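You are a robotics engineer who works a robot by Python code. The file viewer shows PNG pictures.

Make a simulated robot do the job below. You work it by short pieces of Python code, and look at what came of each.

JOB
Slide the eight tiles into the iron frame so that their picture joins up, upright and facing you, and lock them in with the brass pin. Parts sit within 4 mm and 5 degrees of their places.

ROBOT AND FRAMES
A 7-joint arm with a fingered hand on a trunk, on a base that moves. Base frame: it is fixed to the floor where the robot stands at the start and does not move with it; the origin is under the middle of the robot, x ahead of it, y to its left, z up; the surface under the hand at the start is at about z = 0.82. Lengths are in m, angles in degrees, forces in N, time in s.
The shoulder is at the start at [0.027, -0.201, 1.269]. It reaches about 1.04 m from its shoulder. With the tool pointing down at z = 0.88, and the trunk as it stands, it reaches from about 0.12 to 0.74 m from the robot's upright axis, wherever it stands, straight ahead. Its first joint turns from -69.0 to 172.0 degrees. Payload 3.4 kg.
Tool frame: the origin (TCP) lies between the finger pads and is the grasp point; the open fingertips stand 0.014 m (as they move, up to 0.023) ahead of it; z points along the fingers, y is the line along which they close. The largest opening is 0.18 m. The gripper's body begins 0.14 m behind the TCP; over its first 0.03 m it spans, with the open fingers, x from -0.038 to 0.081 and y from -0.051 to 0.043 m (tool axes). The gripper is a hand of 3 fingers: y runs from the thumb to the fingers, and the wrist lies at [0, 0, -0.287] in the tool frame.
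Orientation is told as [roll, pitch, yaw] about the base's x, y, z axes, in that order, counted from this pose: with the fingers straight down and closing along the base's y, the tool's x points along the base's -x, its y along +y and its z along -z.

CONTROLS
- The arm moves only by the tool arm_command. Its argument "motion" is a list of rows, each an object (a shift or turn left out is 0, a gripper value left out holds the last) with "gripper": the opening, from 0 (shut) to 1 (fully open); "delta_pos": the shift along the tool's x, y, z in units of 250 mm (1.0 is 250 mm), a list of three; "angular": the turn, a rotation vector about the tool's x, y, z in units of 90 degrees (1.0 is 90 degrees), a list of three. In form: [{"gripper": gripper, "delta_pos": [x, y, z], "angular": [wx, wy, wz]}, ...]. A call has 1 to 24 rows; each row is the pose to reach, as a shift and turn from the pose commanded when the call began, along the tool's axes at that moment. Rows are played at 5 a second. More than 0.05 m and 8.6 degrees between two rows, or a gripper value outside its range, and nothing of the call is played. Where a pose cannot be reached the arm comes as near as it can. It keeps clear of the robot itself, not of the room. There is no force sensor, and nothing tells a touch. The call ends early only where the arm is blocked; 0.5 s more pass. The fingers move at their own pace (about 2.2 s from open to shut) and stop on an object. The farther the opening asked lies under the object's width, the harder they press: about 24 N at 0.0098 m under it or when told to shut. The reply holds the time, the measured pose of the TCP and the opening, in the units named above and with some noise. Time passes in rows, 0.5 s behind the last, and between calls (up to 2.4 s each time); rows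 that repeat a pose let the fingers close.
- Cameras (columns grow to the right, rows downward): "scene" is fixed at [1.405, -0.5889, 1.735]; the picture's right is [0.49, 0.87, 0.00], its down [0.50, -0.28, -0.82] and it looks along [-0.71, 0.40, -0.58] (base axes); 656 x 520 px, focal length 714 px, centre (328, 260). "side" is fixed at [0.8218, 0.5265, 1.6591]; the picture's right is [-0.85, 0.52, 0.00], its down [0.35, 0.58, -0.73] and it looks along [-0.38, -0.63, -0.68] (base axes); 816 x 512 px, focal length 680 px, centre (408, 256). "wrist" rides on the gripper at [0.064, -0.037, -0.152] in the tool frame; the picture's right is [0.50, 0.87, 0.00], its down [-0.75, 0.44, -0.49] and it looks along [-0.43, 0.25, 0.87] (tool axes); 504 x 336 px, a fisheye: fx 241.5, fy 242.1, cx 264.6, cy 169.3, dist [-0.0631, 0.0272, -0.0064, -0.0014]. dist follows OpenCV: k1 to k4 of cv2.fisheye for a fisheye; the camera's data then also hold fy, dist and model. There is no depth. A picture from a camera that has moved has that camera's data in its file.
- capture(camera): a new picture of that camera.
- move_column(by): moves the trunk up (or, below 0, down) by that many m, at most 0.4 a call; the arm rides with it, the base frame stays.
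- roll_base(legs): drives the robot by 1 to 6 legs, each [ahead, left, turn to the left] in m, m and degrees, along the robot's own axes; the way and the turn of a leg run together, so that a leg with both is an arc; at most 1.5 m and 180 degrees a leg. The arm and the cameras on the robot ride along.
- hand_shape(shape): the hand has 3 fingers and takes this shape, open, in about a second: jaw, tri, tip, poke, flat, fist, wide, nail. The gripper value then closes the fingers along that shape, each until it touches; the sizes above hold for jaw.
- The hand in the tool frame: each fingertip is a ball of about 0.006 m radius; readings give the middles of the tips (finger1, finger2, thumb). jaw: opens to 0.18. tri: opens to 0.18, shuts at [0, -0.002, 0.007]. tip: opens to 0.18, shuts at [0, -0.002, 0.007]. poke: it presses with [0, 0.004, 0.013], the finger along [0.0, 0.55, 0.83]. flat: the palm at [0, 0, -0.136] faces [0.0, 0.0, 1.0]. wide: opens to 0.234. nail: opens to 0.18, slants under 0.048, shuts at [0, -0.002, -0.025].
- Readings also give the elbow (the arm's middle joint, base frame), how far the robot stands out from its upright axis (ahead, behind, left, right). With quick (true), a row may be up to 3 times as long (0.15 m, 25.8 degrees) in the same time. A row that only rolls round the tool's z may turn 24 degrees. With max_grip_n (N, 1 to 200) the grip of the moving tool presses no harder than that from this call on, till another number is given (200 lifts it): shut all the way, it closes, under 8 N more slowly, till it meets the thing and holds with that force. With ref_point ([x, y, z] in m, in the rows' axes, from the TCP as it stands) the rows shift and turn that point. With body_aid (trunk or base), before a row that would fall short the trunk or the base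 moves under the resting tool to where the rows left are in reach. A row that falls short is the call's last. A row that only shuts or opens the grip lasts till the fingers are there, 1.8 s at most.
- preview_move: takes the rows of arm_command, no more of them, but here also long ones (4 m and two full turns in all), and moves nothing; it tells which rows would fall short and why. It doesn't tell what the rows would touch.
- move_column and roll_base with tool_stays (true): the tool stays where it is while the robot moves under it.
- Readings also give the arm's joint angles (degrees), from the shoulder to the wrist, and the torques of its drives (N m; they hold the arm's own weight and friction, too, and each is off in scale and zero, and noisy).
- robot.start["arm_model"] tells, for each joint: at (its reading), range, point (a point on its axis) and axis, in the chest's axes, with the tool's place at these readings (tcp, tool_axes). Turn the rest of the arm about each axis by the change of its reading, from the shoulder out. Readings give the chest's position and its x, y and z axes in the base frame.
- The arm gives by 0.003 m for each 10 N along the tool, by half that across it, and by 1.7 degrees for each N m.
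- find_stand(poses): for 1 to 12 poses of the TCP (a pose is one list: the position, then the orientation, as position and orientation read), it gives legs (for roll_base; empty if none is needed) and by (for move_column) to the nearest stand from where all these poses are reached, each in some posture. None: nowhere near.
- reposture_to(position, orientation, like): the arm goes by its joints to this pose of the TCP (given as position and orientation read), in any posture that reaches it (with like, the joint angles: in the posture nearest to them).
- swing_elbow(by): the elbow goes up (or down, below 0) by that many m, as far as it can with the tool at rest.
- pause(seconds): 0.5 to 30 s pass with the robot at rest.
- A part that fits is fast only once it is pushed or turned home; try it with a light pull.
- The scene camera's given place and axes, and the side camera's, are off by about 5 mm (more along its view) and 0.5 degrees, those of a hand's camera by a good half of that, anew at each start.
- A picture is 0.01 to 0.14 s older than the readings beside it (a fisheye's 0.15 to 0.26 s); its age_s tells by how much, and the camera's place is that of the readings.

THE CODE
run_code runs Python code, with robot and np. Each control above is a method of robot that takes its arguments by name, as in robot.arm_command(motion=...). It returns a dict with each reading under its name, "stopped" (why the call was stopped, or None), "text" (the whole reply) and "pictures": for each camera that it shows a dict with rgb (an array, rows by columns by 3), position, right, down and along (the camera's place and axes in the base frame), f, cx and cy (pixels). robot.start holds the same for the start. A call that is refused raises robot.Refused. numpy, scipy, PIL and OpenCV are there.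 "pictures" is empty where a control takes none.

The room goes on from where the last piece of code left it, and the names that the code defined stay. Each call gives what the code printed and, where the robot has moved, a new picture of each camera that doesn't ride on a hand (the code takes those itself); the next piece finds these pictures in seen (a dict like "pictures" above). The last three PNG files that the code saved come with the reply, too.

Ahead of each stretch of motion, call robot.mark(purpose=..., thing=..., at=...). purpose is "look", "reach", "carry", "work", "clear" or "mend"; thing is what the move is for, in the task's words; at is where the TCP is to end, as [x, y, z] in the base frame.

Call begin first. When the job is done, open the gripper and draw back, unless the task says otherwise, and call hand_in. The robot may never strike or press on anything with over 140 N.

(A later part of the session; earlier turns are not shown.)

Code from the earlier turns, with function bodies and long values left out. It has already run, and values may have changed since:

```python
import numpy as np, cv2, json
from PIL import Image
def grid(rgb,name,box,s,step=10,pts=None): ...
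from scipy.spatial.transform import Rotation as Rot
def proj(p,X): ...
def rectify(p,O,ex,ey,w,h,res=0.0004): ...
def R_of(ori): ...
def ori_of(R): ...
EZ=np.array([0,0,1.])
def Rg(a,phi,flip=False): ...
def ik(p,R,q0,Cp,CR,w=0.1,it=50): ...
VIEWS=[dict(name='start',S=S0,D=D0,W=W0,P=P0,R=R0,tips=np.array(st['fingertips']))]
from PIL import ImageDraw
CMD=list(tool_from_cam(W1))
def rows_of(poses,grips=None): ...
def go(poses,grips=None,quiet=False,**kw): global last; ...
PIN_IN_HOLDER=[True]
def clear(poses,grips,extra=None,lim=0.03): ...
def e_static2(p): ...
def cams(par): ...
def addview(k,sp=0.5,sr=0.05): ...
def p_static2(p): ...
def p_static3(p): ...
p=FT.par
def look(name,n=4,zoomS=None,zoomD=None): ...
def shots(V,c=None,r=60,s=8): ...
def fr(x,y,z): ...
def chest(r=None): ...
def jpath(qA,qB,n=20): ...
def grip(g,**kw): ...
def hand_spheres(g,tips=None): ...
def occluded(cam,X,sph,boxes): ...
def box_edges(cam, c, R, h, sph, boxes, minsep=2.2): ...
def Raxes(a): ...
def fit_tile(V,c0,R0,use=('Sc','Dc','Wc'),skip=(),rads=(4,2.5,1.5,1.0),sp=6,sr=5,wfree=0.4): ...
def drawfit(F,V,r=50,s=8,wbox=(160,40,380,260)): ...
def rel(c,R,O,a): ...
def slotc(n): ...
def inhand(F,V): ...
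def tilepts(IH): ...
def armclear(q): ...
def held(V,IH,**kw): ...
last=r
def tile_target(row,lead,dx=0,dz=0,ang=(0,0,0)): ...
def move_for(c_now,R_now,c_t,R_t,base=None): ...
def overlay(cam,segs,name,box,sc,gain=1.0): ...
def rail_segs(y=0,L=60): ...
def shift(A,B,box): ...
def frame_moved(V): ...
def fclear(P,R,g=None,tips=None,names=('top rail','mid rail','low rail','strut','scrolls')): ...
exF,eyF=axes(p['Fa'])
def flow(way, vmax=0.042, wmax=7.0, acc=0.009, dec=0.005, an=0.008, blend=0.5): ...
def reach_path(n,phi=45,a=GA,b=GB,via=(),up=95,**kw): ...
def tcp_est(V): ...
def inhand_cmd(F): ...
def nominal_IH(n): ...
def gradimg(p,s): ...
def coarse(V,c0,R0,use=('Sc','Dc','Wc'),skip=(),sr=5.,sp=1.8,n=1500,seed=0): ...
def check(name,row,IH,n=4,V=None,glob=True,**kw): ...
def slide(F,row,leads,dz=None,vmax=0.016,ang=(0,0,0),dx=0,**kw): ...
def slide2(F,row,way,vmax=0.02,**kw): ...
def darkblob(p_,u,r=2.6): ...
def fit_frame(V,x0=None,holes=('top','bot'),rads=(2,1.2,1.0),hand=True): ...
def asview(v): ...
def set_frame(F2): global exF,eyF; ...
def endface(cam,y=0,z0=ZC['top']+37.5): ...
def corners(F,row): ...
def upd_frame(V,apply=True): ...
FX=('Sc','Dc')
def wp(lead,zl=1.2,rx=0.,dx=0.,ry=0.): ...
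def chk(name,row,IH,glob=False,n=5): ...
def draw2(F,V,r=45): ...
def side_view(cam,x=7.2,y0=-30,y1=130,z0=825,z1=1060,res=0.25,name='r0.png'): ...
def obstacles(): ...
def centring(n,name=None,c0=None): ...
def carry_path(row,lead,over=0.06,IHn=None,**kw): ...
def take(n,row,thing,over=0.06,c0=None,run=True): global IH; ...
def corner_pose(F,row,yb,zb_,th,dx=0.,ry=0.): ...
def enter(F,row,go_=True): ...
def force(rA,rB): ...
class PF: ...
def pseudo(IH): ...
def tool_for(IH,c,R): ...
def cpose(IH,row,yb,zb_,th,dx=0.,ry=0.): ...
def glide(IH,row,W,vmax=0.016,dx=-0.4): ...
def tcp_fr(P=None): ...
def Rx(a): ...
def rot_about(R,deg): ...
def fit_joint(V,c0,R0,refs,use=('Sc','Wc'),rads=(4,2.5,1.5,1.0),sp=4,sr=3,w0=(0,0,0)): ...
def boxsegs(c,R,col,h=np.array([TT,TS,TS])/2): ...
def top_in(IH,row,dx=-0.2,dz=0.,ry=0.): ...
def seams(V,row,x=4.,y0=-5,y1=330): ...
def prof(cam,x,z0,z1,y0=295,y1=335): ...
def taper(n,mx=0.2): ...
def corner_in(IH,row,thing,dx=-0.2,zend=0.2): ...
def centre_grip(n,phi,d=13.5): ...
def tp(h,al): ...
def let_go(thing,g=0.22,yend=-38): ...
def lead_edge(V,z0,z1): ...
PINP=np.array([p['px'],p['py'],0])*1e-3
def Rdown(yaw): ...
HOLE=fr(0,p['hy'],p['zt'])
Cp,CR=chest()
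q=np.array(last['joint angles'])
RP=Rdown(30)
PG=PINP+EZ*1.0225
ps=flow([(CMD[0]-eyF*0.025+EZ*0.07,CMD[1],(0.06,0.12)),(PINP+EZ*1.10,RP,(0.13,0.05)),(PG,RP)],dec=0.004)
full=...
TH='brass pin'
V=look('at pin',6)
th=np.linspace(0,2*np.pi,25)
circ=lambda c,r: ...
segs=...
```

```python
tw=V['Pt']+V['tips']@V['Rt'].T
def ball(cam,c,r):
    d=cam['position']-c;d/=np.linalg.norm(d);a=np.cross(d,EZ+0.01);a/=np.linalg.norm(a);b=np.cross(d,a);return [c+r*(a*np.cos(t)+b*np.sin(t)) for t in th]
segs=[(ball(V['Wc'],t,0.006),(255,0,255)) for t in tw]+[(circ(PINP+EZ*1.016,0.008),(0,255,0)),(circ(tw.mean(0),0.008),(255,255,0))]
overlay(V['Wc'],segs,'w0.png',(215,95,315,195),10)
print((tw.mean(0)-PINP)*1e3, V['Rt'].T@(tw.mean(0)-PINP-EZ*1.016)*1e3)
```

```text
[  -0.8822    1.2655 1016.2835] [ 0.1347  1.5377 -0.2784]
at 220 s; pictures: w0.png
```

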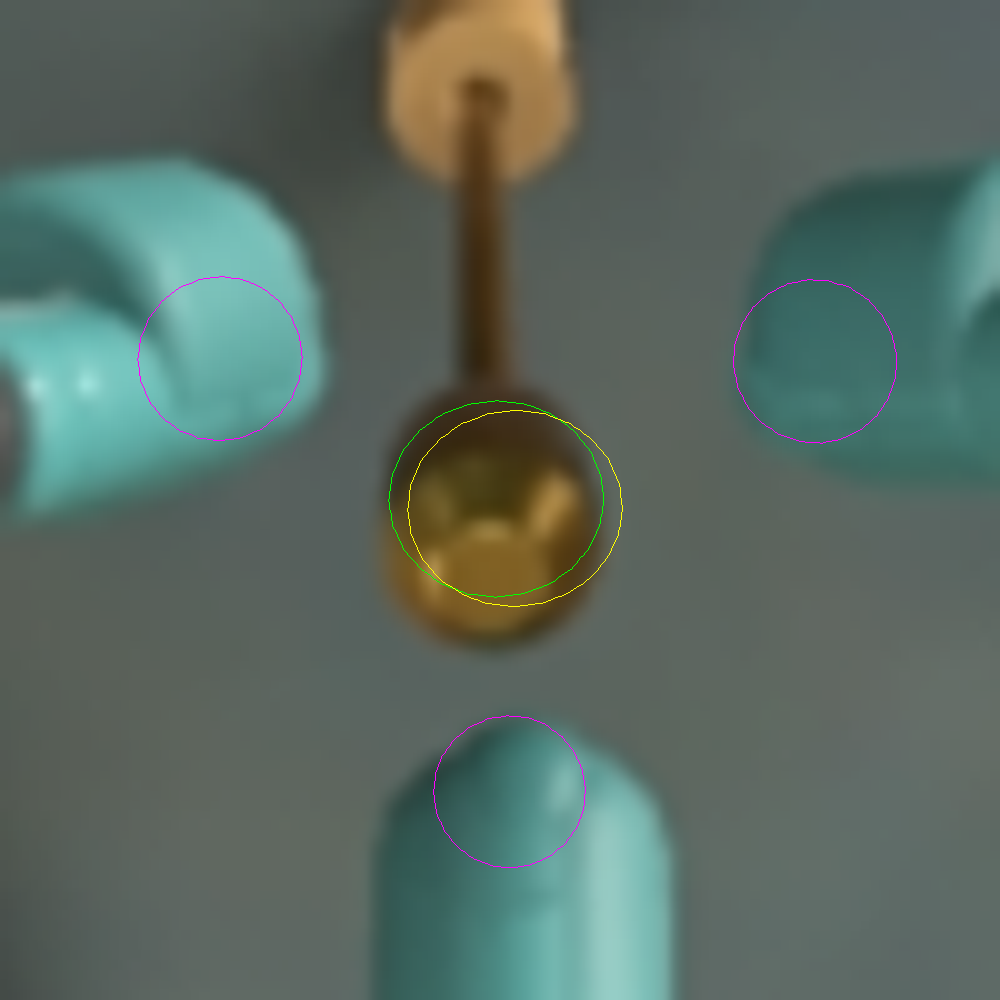

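```python
Pc=CMD[0]+CMD[1]@np.array([-1.0,-2.7,0.3])*1e-3
go([(Pc,RP),(Pc,RP)],[0.17,0.14],quiet=True)
r=grip(0.0)
V=look('pin gripped',6)
shots(V,c=PINP+EZ*0.97,r=60,s=6)
segs=[(circ(PINP+EZ*1.0235,0.008),(0,255,0)),(circ(PINP+EZ*0.8936,0.011),(0,255,255))]
overlay(V['Wc'],segs,'w0.png',(215,85,315,195),9)
```

```text
{'stopped': None, 't': 223.2, 'position': [0.4193, -0.3898, 1.0234], 'orientation': [0.2, 0.1, 29.8], 'finger_gap': 0.0124, 'fingertips': [[0.0111, 0.0055, 0.0074], [-0.0095, 0.0062, 0.0064], [0.0009, -0.0083, 0.0056]], 'joint angles': [118.9, 72.0, -114.2, 124.7, -82.0, 87.3, 110.7], 'joint torques': [14.08, -8.17, 7.73, -1.1, 0.69, 0.29, 0.02], 'elbow': [0.2196, -0.6762, 1.3263], 'robot x, y, heading': [0.059, -0.1195, -0.4], 'chest position': [0.0692, -0.1269, 1.2698]}
  off cmd mm [-1.512  0.866  1.2  ] deg [ 0.1235  0.1864 -0.2002]
cam-tool off cmd [-1.5519  0.916   1.2655] [ 0.1576  0.1731 -0.1727]
at 223 s; pictures: scene, side, s0.png, d0.png, w0.png
```

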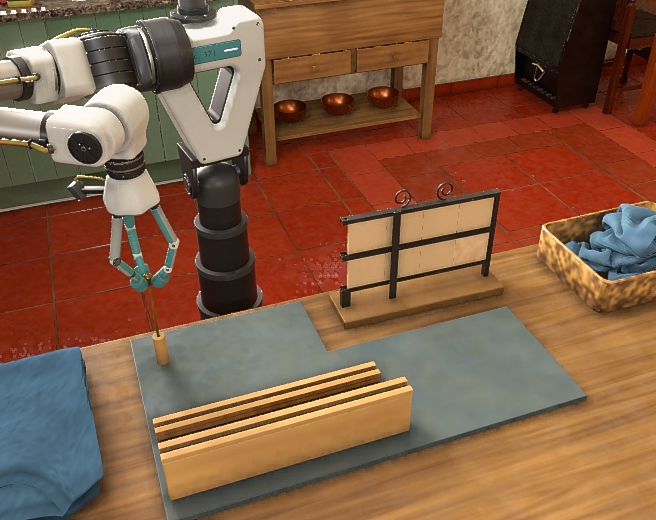

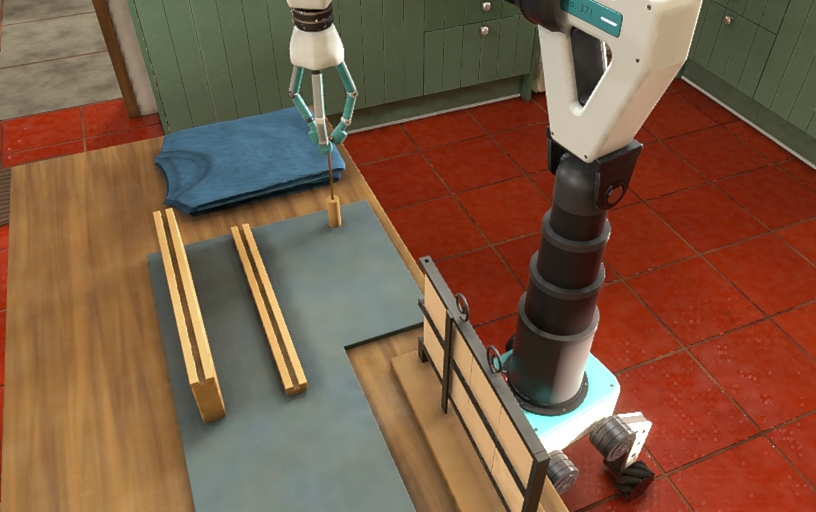

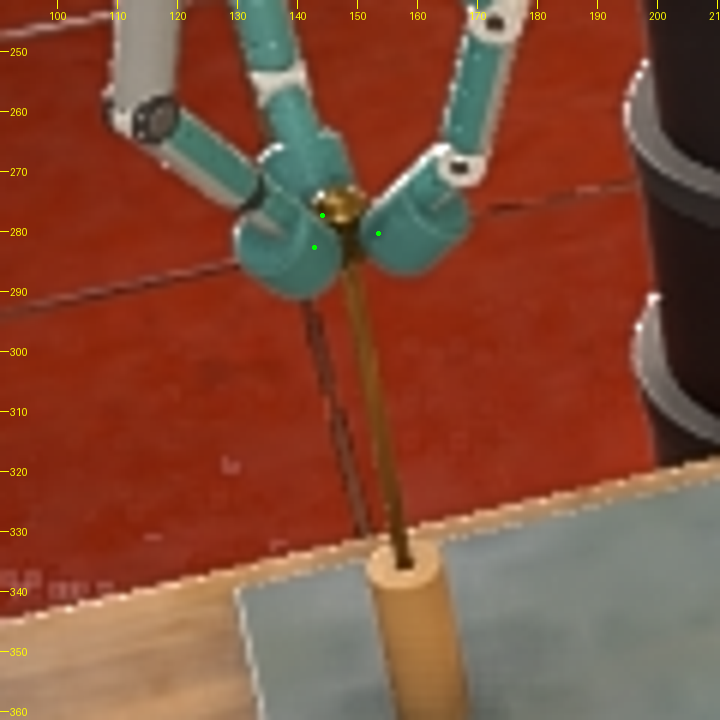

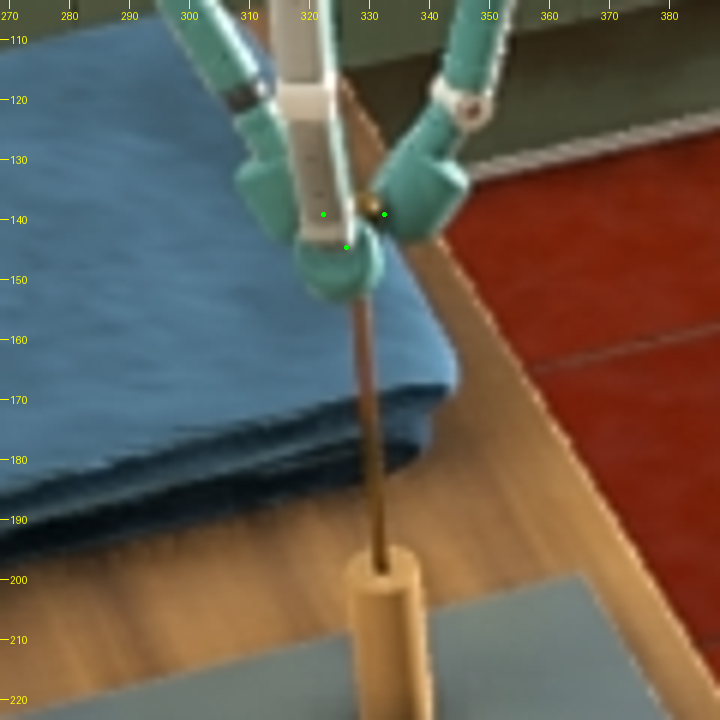

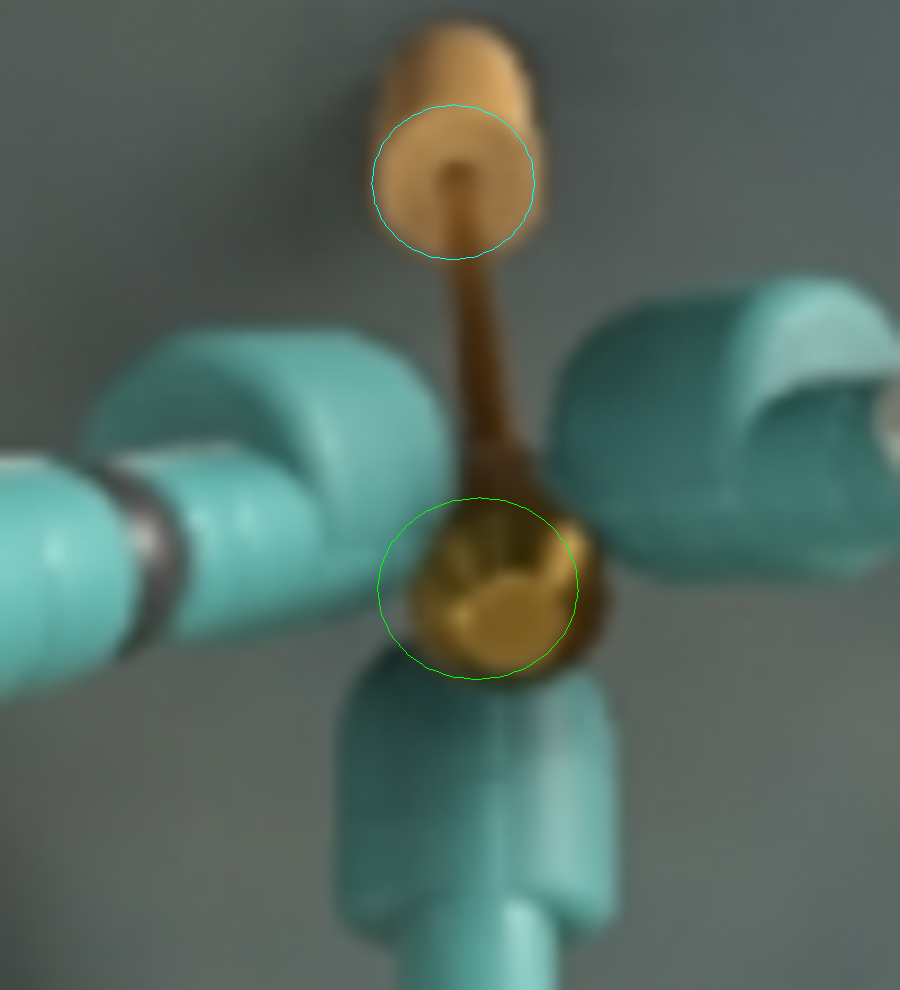

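```python
V0=V
robot.mark(purpose='carry',thing=TH,at=[float(x) for x in HOLE+EZ*0.2])
back=CMD[1]@np.array([-0.5,-0.87,0])*0.0008
go(flow([(CMD[0]+EZ*0.03+back,RP)],vmax=0.012,acc=0.004,dec=0.004),0.0)
V=look('pin 30 up',5)
def pinviews(V,c,h=0.26,ztop=None,name='s0.png',w=0.08,res=0.00025):
    ims=[]
    for cam in (V['Sc'],V['Dc']):
        d=cam['position']-c;d[2]=0;d/=np.linalg.norm(d);e=np.cross(EZ,d);o=np.array([c[0],c[1],ztop])
        im=Image.fromarray(rectify(cam,o-e*w/2,e,-EZ,w,h,res=res));dr=ImageDraw.Draw(im)
        for t in range(int((ztop-h)*100+1)*10,int(ztop*1000),10): y=(ztop-t*1e-3)/res;dr.line([(0,y),(12,y)],fill=(0,255,0));dr.text((14,y-5),str(t),fill=(0,255,0))
        for y in range(0,im.height,12): dr.point([(w/2/res,y)],fill=(0,255,255))
        ims.append(np.array(im))
    if name: Image.fromarray(np.hstack(ims)).save(name)
    return np.hstack(ims)
Image.fromarray(np.hstack([pinviews(v,PINP,ztop=1.075,name=None) for v in (V0,V)])).save('s0.png')
```

```text
{'stopped': None, 't': 224.6, 'position': [0.4222, -0.3907, 1.0534], 'orientation': [0.2, 0.1, 29.8], 'finger_gap': 0.0118, 'fingertips': [[0.0111, 0.0055, 0.0074], [-0.0095, 0.0062, 0.0064], [0.0009, -0.0074, 0.006]], 'joint angles': [122.2, 71.7, -113.4, 123.6, -78.9, 90.2, 110.0], 'joint torques': [14.09, -8.91, 8.0, -1.84, 0.77, 0.32, -0.03], 'elbow': [0.2196, -0.6812, 1.3349], 'robot x, y, heading': [0.059, -0.1195, -0.4], 'chest position': [0.0682, -0.1285, 1.2714]}
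  off cmd mm [0.6936 0.3687 1.2   ] deg [ 0.1235  0.1864 -0.2002]
cam-tool off cmd [1.4503 0.8891 2.1128] [ 0.2053  0.1833 -0.1045]
at 225 s; pictures: scene, side, s0.png
```

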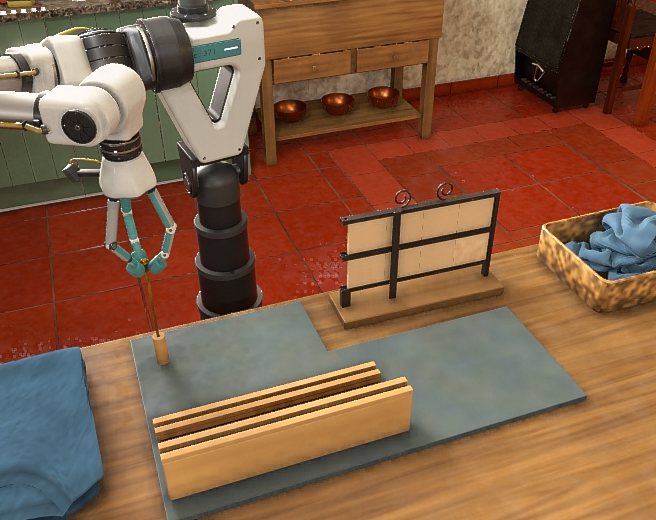

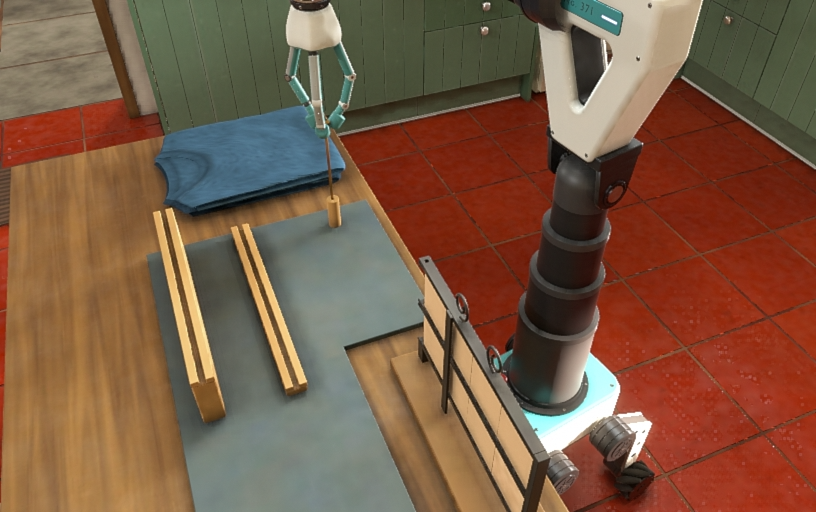

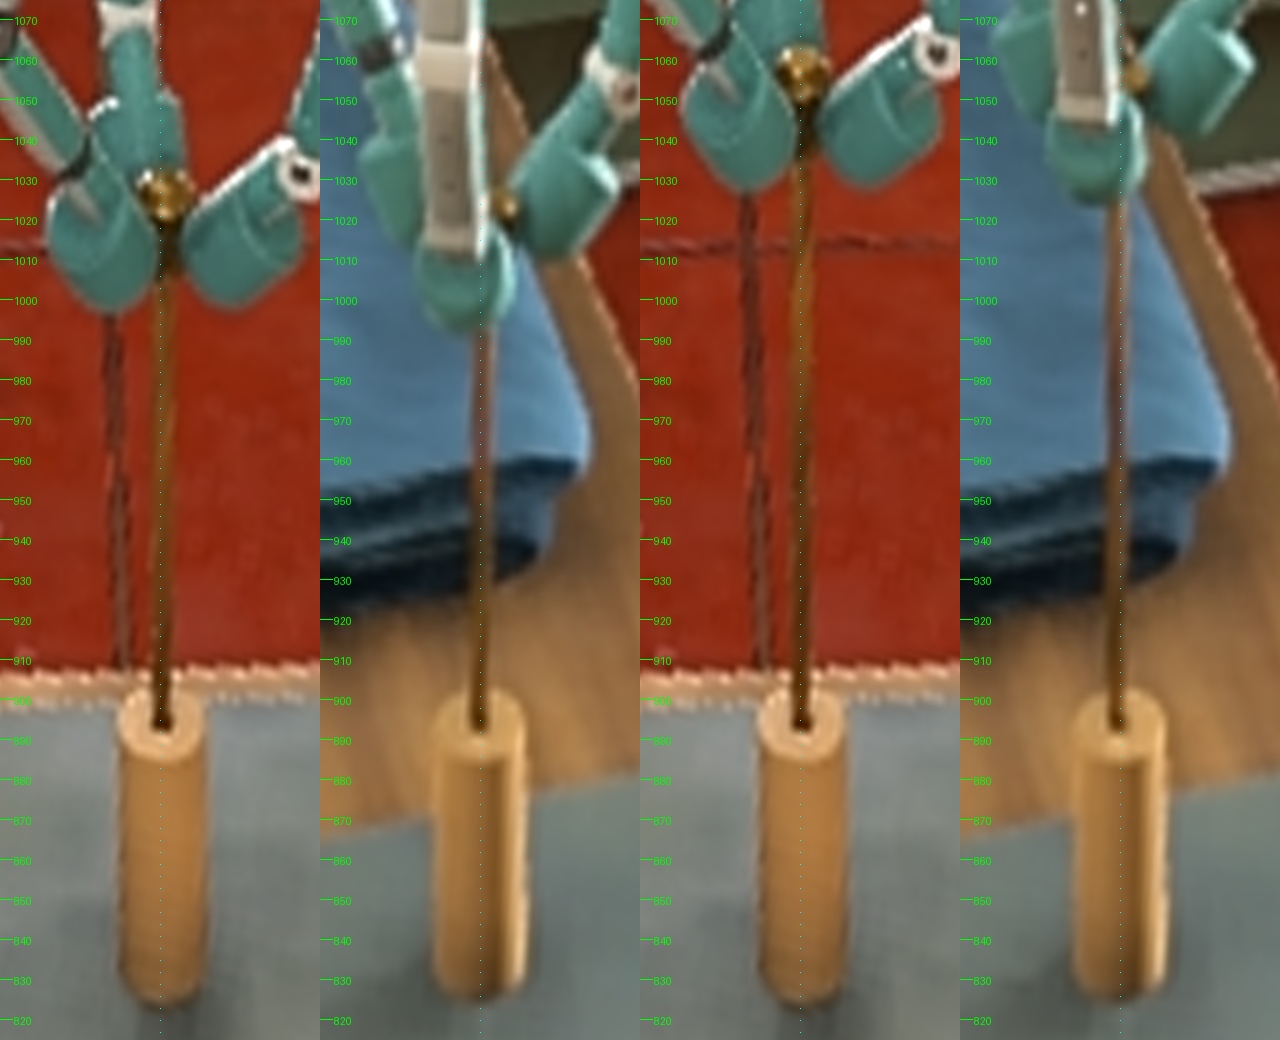

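```python
Pe=HOLE+EZ*0.200
ps=flow([(np.r_[CMD[0][:2],1.16],RP,(0.06,0.07)),(Pe-eyF*0.11+EZ*0.008,RP,(0.1,0.07)),(Pe,RP)],vmax=0.036,acc=0.006,dec=0.003,an=0.006)
ext=np.array([[0,0,z] for z in np.linspace(0.02,0.19,18)])
PIN_IN_HOLDER=False if not isinstance(PIN_IN_HOLDER,list) else [False]
clear(ps,0.0,extra=ext,lim=0.05)
print([(q_[0]*1e3).round(0).tolist() for q_ in ps[:8]])
print(len(ps),robot.preview_move(motion=rows_of(ps[:24],None))['text'][:200])
```

```text
rows 23 clearance: {('holder', 'held'): (np.float64(-8.1), 0), ('table', 'held'): (np.float64(30.0), 0), ('top rail', 'held'): (np.float64(10.0), 22), ('tiles top', 'held'): (np.float64(17.1), 22)}
[[422.0, -391.0, 1057.0], [422.0, -391.0, 1068.0], [422.0, -391.0, 1084.0], [422.0, -391.0, 1106.0], [422.0, -387.0, 1128.0], [422.0, -378.0, 1147.0], [423.0, -363.0, 1163.0], [424.0, -343.0, 1176.0]]
23 every row is in reach
fingertips at the last pose, as now bent (base frame): [[0.441, -0.024, 1.238], [0.459, -0.013, 1.238], [0.457, -0.03, 1.239]]
at 225 s; pictures: scene, side
```

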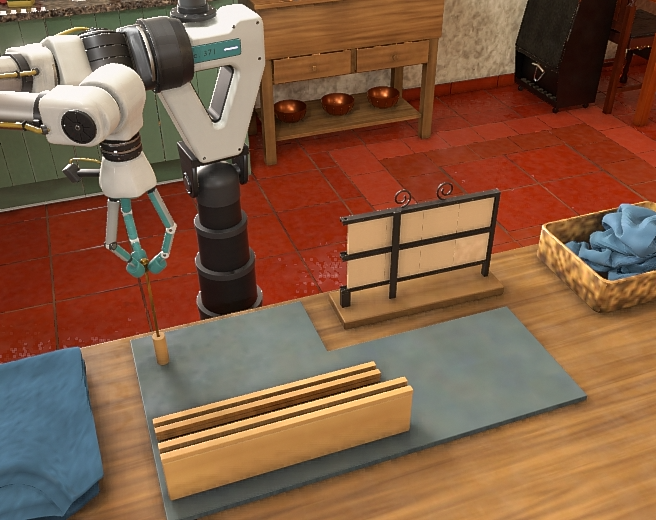

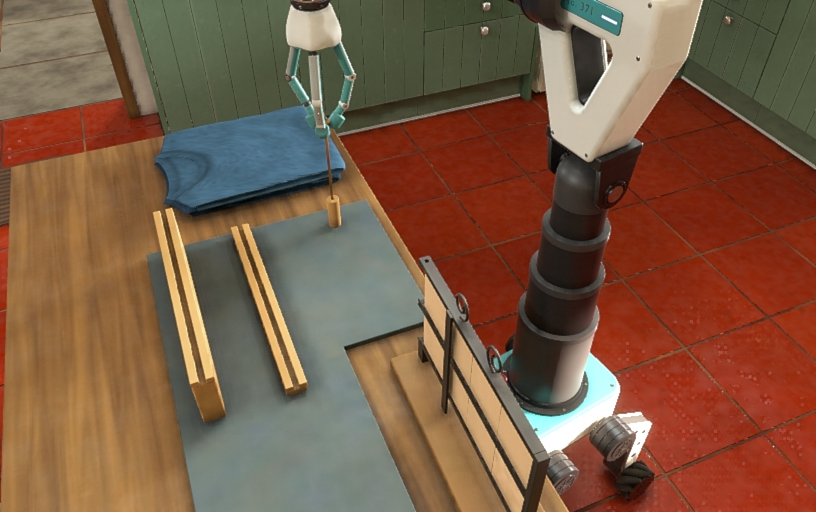

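```python
go(ps,0.0)
V=look('pin over hole',8);upd_frame(V)
pinviews(V,HOLE,ztop=1.275,h=0.26)
u=proj(V['Wc'],HOLE)[0].astype(int);grid(V['Wc']['rgb'],'w0.png',(u[0]-50,u[1]-40,u[0]+50,u[1]+100),8,10,pts=proj(V['Wc'],[HOLE]))
```

```text
{'stopped': None, 't': 229.6, 'position': [0.454, -0.0241, 1.2443], 'orientation': [0.1, 0.1, 29.8], 'finger_gap': 0.0113, 'fingertips': [[0.0112, 0.007, 0.0067], [-0.0101, 0.0076, 0.0068], [0.0009, -0.0074, 0.006]], 'joint angles': [132.1, 11.9, -101.7, 88.2, -50.3, 90.0, 132.1], 'joint torques': [19.72, 1.76, 7.18, -5.73, 0.85, 0.22, -0.01], 'elbow': [0.3793, -0.3722, 1.5151], 'robot x, y, heading': [0.059, -0.1195, -0.4], 'chest position': [0.0695, -0.1248, 1.2681]}
  off cmd mm [ 0.7888 -0.2404 -0.6862] deg [ 0.0368  0.1365 -0.2001]
cam-tool off cmd [ 0.9776 -0.1013  0.2033] [ 0.0515  0.1058 -0.2181]
frame moved x,y [0.03 0.16] yaw -0.02 cost 64.0 | from start [2.3 5.4 0.2]
at 230 s; pictures: scene, side, s0.png, w0.png
```

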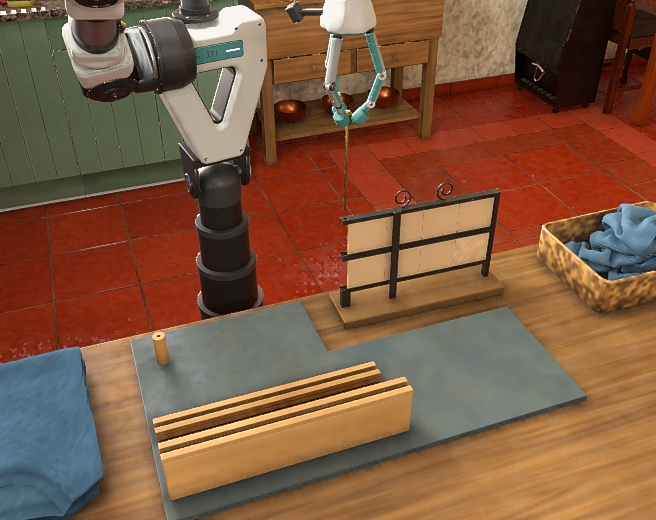

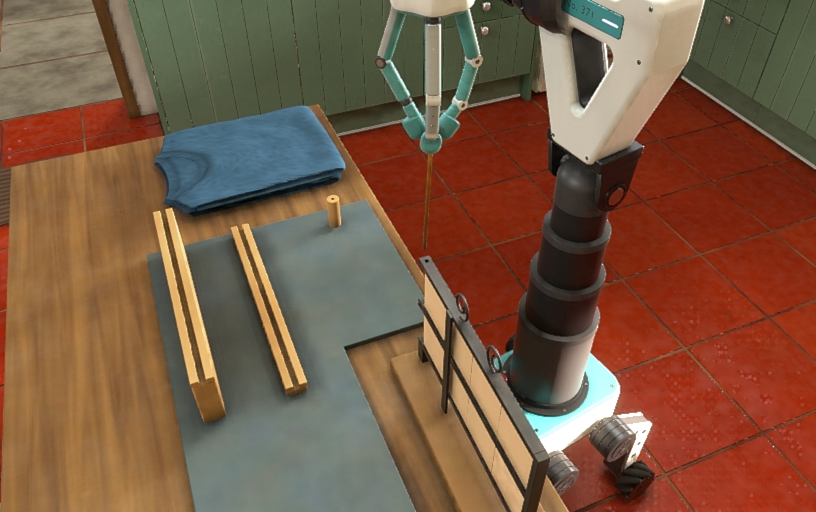

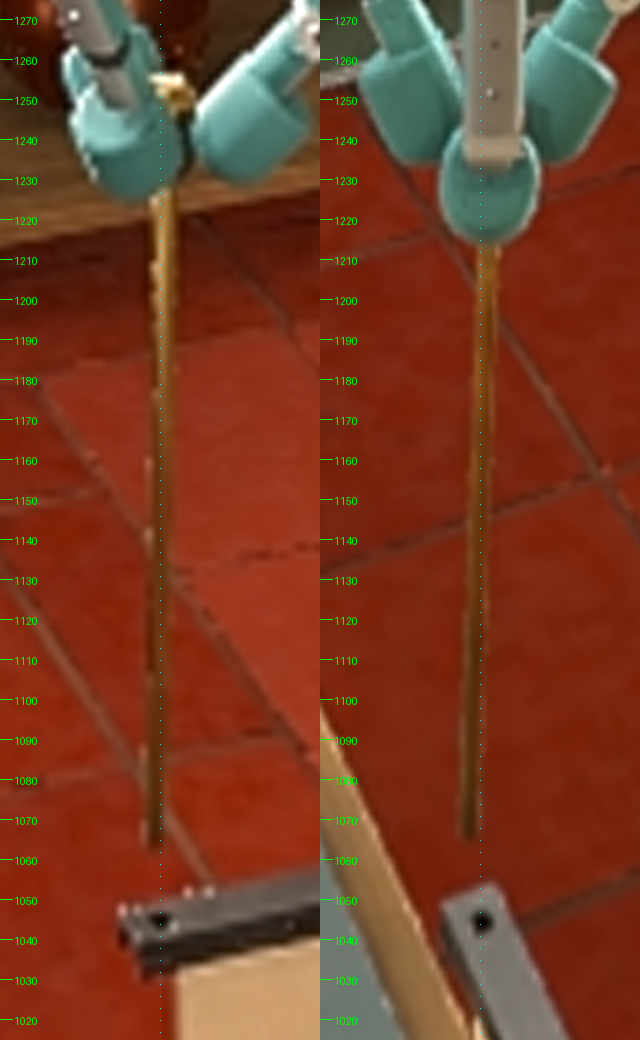

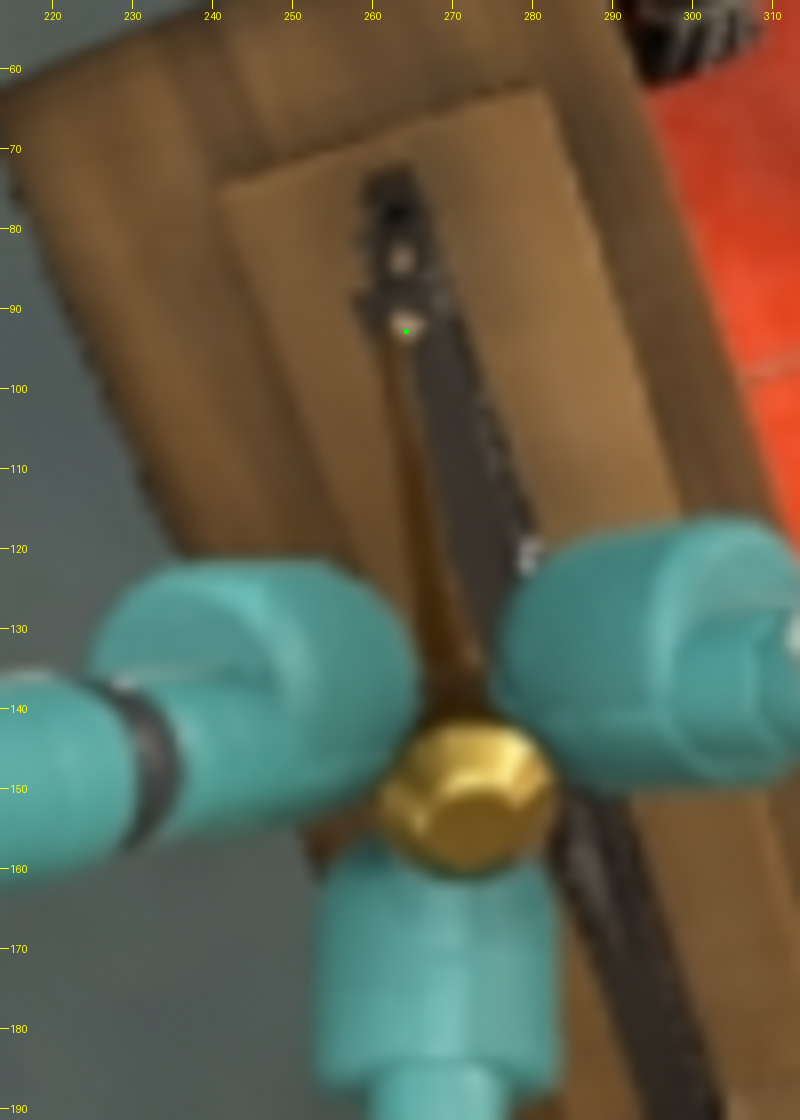

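```python
def hdir(cam,c):
    d=cam['position']-c;d[2]=0;d/=np.linalg.norm(d);return d,np.cross(EZ,d)
def strip(cam,c,z0,z1,w=14,res=0.25):
    d,e=hdir(cam,c);s=np.arange(-w,w+1e-6,res);z=np.arange(z1,z0,-1.0)
    X=np.array([c[0],c[1],0])+s[None,:,None]*e*1e-3+z[:,None,None]*EZ*1e-3
    uv=proj(cam,X.reshape(-1,3)).reshape(len(z),len(s),2).astype(np.float32)
    return s,z,cv2.remap((cam['rgb'].astype(np.float32)/255)**2.2,uv[...,0],uv[...,1],cv2.INTER_CUBIC)
def shaft(cam,c,z0,z1,show=False):
    s,z,im=strip(cam,c,z0,z1);g=np.maximum(im,1e-5)**(1/2.2);f=g[...,1]/(g[...,0]+0.02)
    # coarse line on the colour ratio
    f=f-np.median(f,axis=1,keepdims=True);best=(-1e9,)
    for a in np.arange(-9,9,0.25):
        for b in np.arange(-9,9,0.25):
            cc=a+(b-a)*(z-z0)/(z1-z0);i=np.clip(((cc-s[0])/0.25).round().astype(int),6,len(s)-7);r=np.arange(len(z))
            v=np.clip(f[r,i]+f[r,i-4]+f[r,i+4],-1,1.0).sum()
            if v>best[0]: best=(v,a,b)
    _,a,b=best;out=[];prof_=[]
    for it in range(2):
        cc=a+(b-a)*(z-z0)/(z1-z0);t=np.arange(-7,7.01,0.25);A=np.array([[np.interp(cc[k]+t,s,im[k,:,j]) for j in range(3)] for k in range(len(z))]).transpose(0,2,1);out=[];prof_=[]
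        for k in range(0,len(z)-11,8):
            Pm=np.median(A[k:k+12],axis=0);Bl,Br=Pm[:6].mean(0),Pm[-6:].mean(0);B=(Bl+Br)/2;Fm=Pm[24:33].mean(0)
            if np.abs(Bl-Br).sum()>0.35*B.sum() or B[1]/B[0]>0.2: continue
            co=np.linalg.solve(np.array([Fm[:2],B[:2]]).T,Pm[:,:2].T);al=np.clip(1-co[1],-0.2,1.2)*(np.abs(t)<5.2)
            out.append((z[k:k+12].mean(),cc[k:k+12].mean()+(al*t).sum()/al.sum(),al.sum()*0.25));prof_.append(al)
        out=np.array(out);w=np.ones(len(out))
        for j in range(5): pf=np.polyfit(out[:,0],out[:,1],1,w=w);res=out[:,1]-np.polyval(pf,out[:,0]);w=1/np.sqrt(1+(res/0.2)**2)
        a,b=np.polyval(pf,[z0,z1])
    if show: print(out.round(2).T);print('rms',res.std().round(2),'n',len(out),'coarse',best[1:],'fine',round(a,2),round(b,2))
    return pf
def pin_axis(V,c,z0,z1,show=False):
    N=[];O=[]
    for k in FX:
        cam=V[k];pf=shaft(cam,c,z0,z1,show);d,e=hdir(cam,c);A,B=[np.array([c[0],c[1],z*1e-3])+e*np.polyval(pf,z)*1e-3 for z in (z0,z1)]
        n=np.cross(A-cam['position'],B-cam['position']);n/=np.linalg.norm(n);N.append(n);O.append(n@A)
    N=np.array(N);O=np.array(O)
    return lambda z:np.r_[np.linalg.solve(N[:,:2],O-N[:,2]*z*1e-3),z*1e-3]
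BF=Raxes(p['Fa']);hf=lambda X:(BF.T@(X-HOLE)*1e3).round(2)
ax=pin_axis(V,HOLE,1066,1205,True)
for z in (1045,1064,1237): print(z,hf(ax(z)))
ims=[]
for k in FX:
    im=rectify(V[k],fr(12,-8,p['zt']),eyF,-exF,0.032,0.024,res=0.00005);im=Image.fromarray(np.clip(255*(im/255.)**0.7,0,255).astype(np.uint8));d=ImageDraw.Draw(im);cx,cy=(p['hy']+8)*20,240
    d.ellipse([cx-60,cy-60,cx+60,cy+60],outline=(0,255,0));ims.append(np.array(im))
Image.fromarray(np.hstack(ims)).save('s0.png')
```

```text
[[1199.5  1191.5  1183.5  1175.5  1167.5  1159.5  1151.5  1143.5  1135.5  1127.5  1119.5  1111.5  1103.5  1095.5  1087.5  1079.5 ]
 [   0.04    0.4     0.31    0.37    0.35    0.08   -0.01   -0.88   -0.09    0.56   -0.29   -0.57   -0.79   -0.84   -2.16   -2.1 ]
 [   4.09    4.97    5.21    5.54    5.8     6.5     6.42    6.86    7.1     6.49    6.23    5.96    6.47    6.32    7.97    8.57]]
rms 0.51 n 16 coarse (np.float64(-1.0), np.float64(1.0)) fine -1.2 0.69
[[1199.5  1191.5  1183.5  1175.5  1167.5  1159.5  1151.5  1143.5  1135.5  1127.5  1119.5  1111.5  1103.5  1095.5  1087.5  1079.5 ]
 [   1.53    1.77    0.7     0.68    0.11   -0.13   -0.29   -1.     -1.12   -1.03   -1.39   -1.76   -2.02   -2.4    -2.61   -2.57]
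 [   6.15    5.98    5.55    5.75    5.65    5.73    5.63    6.02    5.69    5.58    6.41    5.9     5.83    6.63    6.17    6.02]]
rms 0.23 n 16 coarse (np.float64(-4.25), np.float64(0.75)) fine -3.37 1.6
1045 [ 3.25 -2.79  0.01]
1064 [ 2.72 -2.32 19.01]
1237 [ -2.11   1.98 192.01]
at 230 s; pictures: s0.png
```

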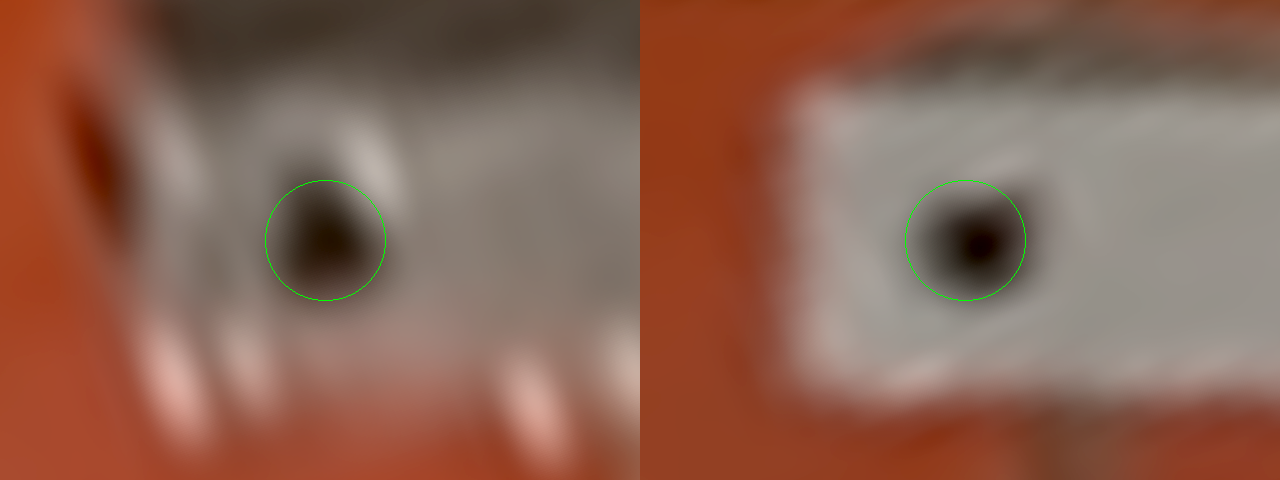

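```python
def pin_inhand(ax,ztip):
    tip=ax(ztip);u=ax(ztip+170)-tip;u/=np.linalg.norm(u);return CMD[1].T@(tip-CMD[0]),CMD[1].T@u
def pin_pose(PH,x,y,z,lean=(0,0)):
    u=CMD[1]@PH[1];t=BF@np.array([lean[0],lean[1],1.]);t/=np.linalg.norm(t);R=Rot.from_rotvec(np.cross(u,t)).as_matrix()@CMD[1]
    return HOLE+BF@np.array([x,y,z])*1e-3-R@PH[0],R
PH=pin_inhand(ax,1064.5);print(PH)
Pe,Re=pin_pose(PH,0,0.3,3.5)
robot.mark(purpose='work',thing=TH,at=[float(x) for x in Pe-EZ*0.171])
go(flow([(Pe,Re)],vmax=0.006,wmax=0.8,acc=0.003,dec=0.002)+[(Pe,Re)],0.0)
V=look('pin 3 over',10)
ax=pin_axis(V,HOLE,1056,1190,True)
for z in (1045,1221): print(z,hf(ax(z)))
pinviews(V,HOLE,ztop=1.085,h=0.06,w=0.04,res=0.00007)
u=proj(V['Wc'],HOLE)[0].astype(int);grid(V['Wc']['rgb'],'w0.png',(u[0]-25,u[1]-25,u[0]+25,u[1]+45),14,10,pts=proj(V['Wc'],[HOLE]))
```

```text
(array([-0.0005, -0.0035,  0.1805]), array([ 0.0049,  0.037 , -0.9993]))
{'stopped': None, 't': 230.8, 'position': [0.4566, -0.0262, 1.2295], 'orientation': [2.2, 0.3, 29.8], 'finger_gap': 0.0114, 'fingertips': [[0.0112, 0.007, 0.0067], [-0.0103, 0.0065, 0.0066], [0.0009, -0.0074, 0.006]], 'joint angles': [130.1, 13.6, -101.9, 90.0, -50.8, 87.8, 132.0], 'joint torques': [20.04, 1.75, 7.49, -5.23, 0.76, 0.2, 0.07], 'elbow': [0.385, -0.382, 1.5045], 'robot x, y, heading': [0.059, -0.1195, -0.4], 'chest position': [0.0694, -0.1247, 1.2681]}
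  off cmd mm [ 1.449  -0.064   0.5208] deg [ 0.059   0.0541 -0.2056]
cam-tool off cmd [0.4814 1.2635 1.6855] [ 0.0981  0.0225 -0.0977]
[[1184.5  1176.5  1168.5  1160.5  1152.5  1144.5  1136.5  1128.5  1120.5  1112.5  1104.5  1096.5  1088.5  1080.5  1072.5  1064.5 ]
 [   0.27    0.6     0.73    0.68    0.72    0.15    0.53    1.47    0.77    0.71    0.28    0.45    0.69   -0.69    0.34    1.2 ]
 [   5.22    5.47    5.6     5.4     5.48    5.66    6.2     6.38    5.97    6.15    7.83    6.96    6.43    8.34    7.9    10.84]]
rms 0.46 n 16 coarse (np.float64(2.5), np.float64(0.25)) fine 0.49 0.68
[[1184.5  1176.5  1168.5  1160.5  1152.5  1144.5  1136.5  1128.5  1120.5  1112.5  1104.5  1096.5  1088.5  1080.5  1072.5  1064.5 ]
 [   1.06    0.98    0.76    0.47    0.21    0.42    0.21    0.38    0.71    0.82    0.64    0.31    0.26    0.07    0.19    0.31]
 [   5.99    6.35    6.01    5.73    5.49    5.62    5.9     5.69    5.82    5.8     6.32    6.45    6.62    6.49    6.69    6.3 ]]
rms 0.23 n 16 coarse (np.float64(-1.0), np.float64(0.75)) fine 0.11 0.85
1045 [0.14 0.45 0.01]
1221 [ -0.67   1.01 176.01]
at 231 s; pictures: scene, side, s0.png, w0.png
```

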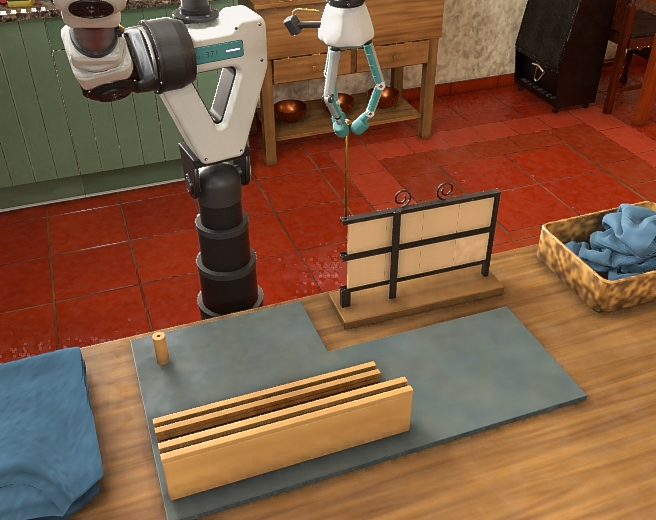

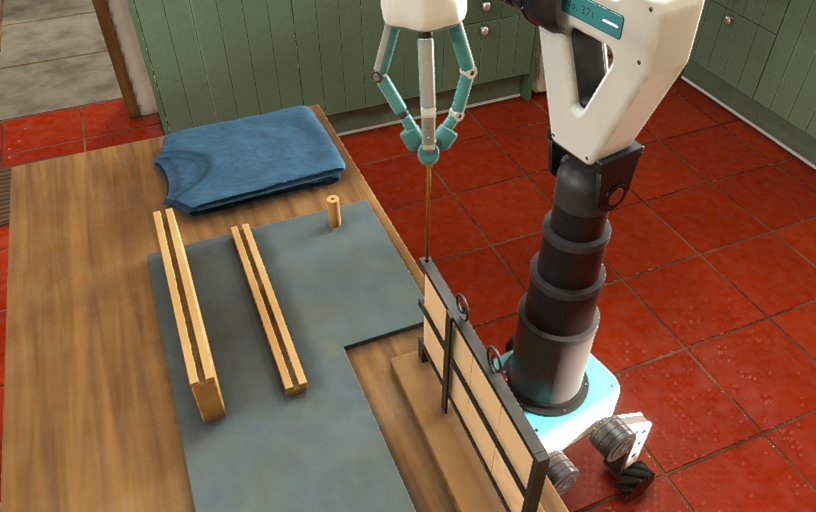

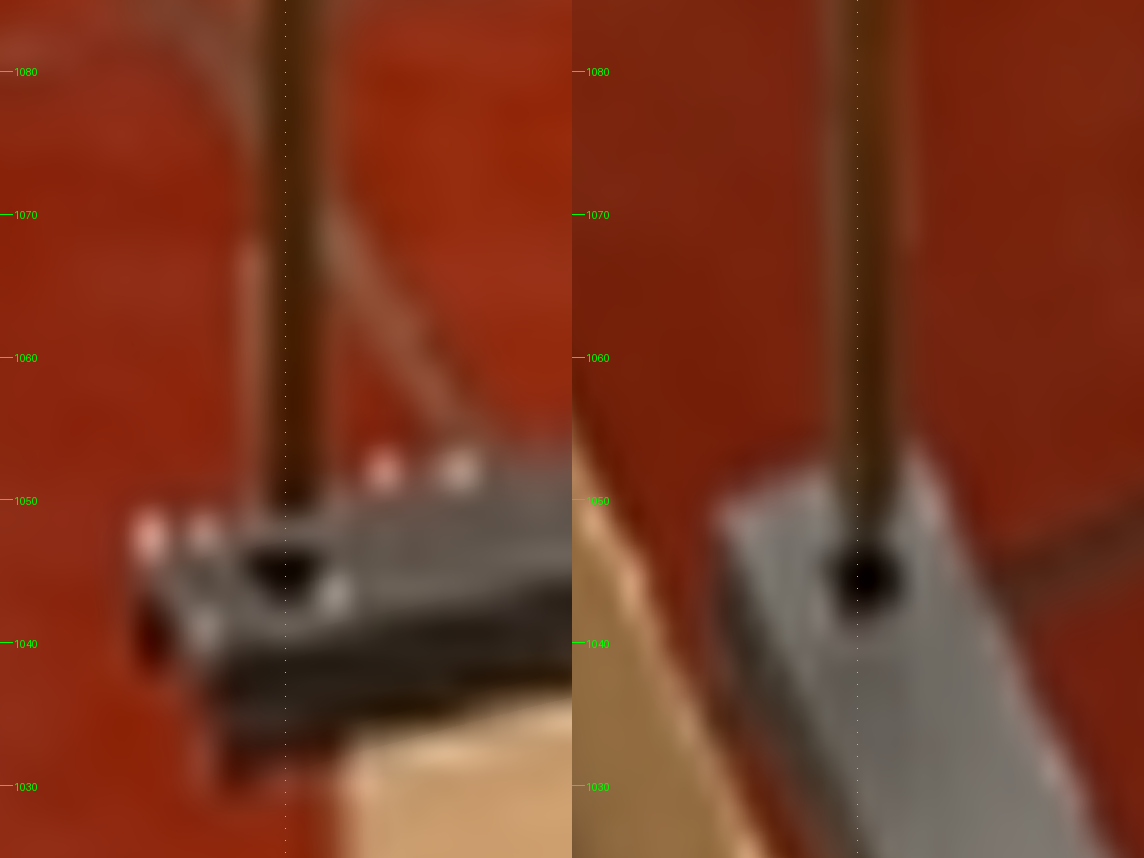

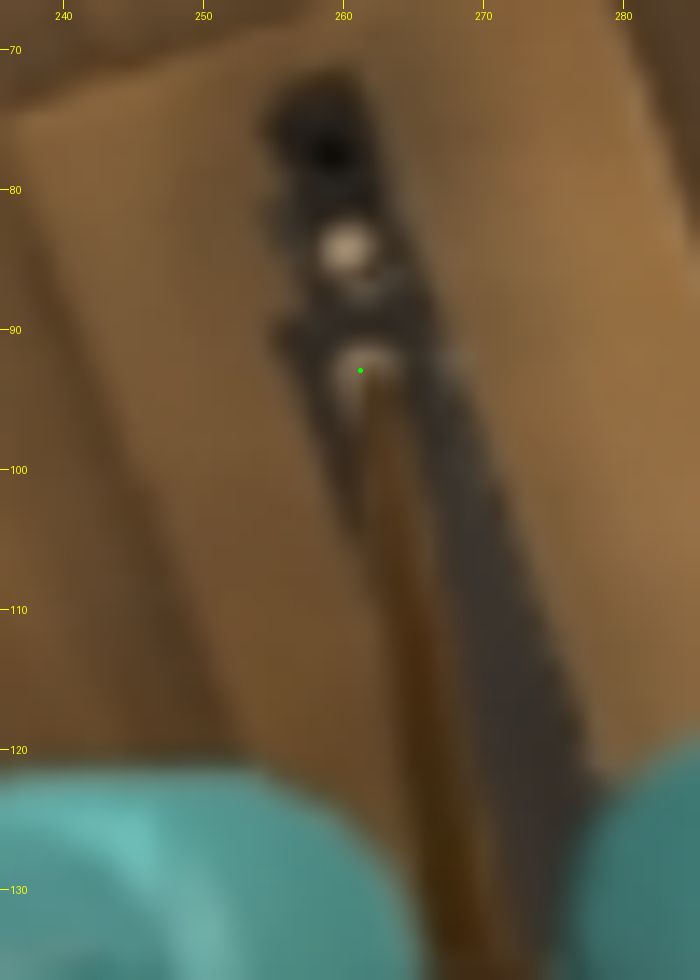

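```python
P1=CMD[0].copy();R1=CMD[1].copy()
go([(P1-EZ*d*1e-3,R1) for d in (1.5,3.2,5,7,9)],0.0)
V=look('pin 5 in',8);upd_frame(V)
ax=pin_axis(V,HOLE,1056,1182,True)
for z in (964,1045,1212): print(z,hf(ax(z)))
pinviews(V,HOLE,ztop=1.085,h=0.06,w=0.04,res=0.00007)
Image.fromarray(np.hstack([pinviews(v,HOLE,ztop=1.26,h=0.24,w=0.06,name=None) for v in VIEWS[-2:]])).save('d0.png')
```

```text
{'stopped': None, 't': 232.1, 'position': [0.4549, -0.0251, 1.2237], 'orientation': [2.4, 0.2, 29.7], 'finger_gap': 0.0114, 'fingertips': [[0.0103, 0.008, 0.006], [-0.0103, 0.0065, 0.0066], [0.0009, -0.0074, 0.006]], 'joint angles': [129.8, 13.6, -102.0, 90.4, -51.2, 87.2, 132.2], 'joint torques': [16.65, 0.18, 4.73, -3.13, 0.21, 0.19, 0.03], 'elbow': [0.3865, -0.3858, 1.5027], 'robot x, y, heading': [0.0591, -0.1195, -0.4], 'chest position': [0.0682, -0.1241, 1.2676]}
  off cmd mm [-0.251   1.036   3.7208] deg [ 0.2823  0.0668 -0.3064]
cam-tool off cmd [ 1.8916 -0.1457  5.2797] [ 0.3113 -0.0414 -0.2155]
frame moved x,y [-0.02 -0.04] yaw -0.0 cost 68.5 | from start [2.2 5.2 0.2]
[[1176.5  1168.5  1160.5  1152.5  1144.5  1136.5  1128.5  1120.5  1112.5  1104.5  1096.5  1088.5  1080.5  1072.5  1064.5 ]
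 [   0.88    0.84    0.83    0.91    0.56    0.79    1.92    1.36    1.21    1.24    1.43    1.97   -0.      1.43    2.52]
 [   5.48    5.29    5.18    5.26    5.64    6.22    6.31    5.58    5.85    6.22    6.18    5.77    7.52    7.09    9.95]]
rms 0.54 n 15 coarse (np.float64(3.25), np.float64(0.25)) fine 1.65 0.72
[[1176.5  1168.5  1160.5  1152.5  1144.5  1136.5  1128.5  1120.5  1112.5  1104.5  1096.5  1088.5  1080.5  1072.5  1064.5 ]
 [   0.98    1.1     1.11    1.22    1.31    1.18    1.34    1.61    1.74    1.98    1.73    1.95    1.79    1.93    2.25]
 [   5.56    5.58    6.34    6.62    7.08    5.85    5.71    5.8     5.89    5.93    5.65    5.93    6.57    6.78    7.01]]
rms 0.12 n 15 coarse (np.float64(1.25), np.float64(0.25)) fine 2.21 0.92
964 [ -2.08   3.23 -80.99]
1045 [-1.52  2.39  0.01]
1212 [ -0.38   0.67 167.01]
at 232 s; pictures: scene, side, s0.png, d0.png
```

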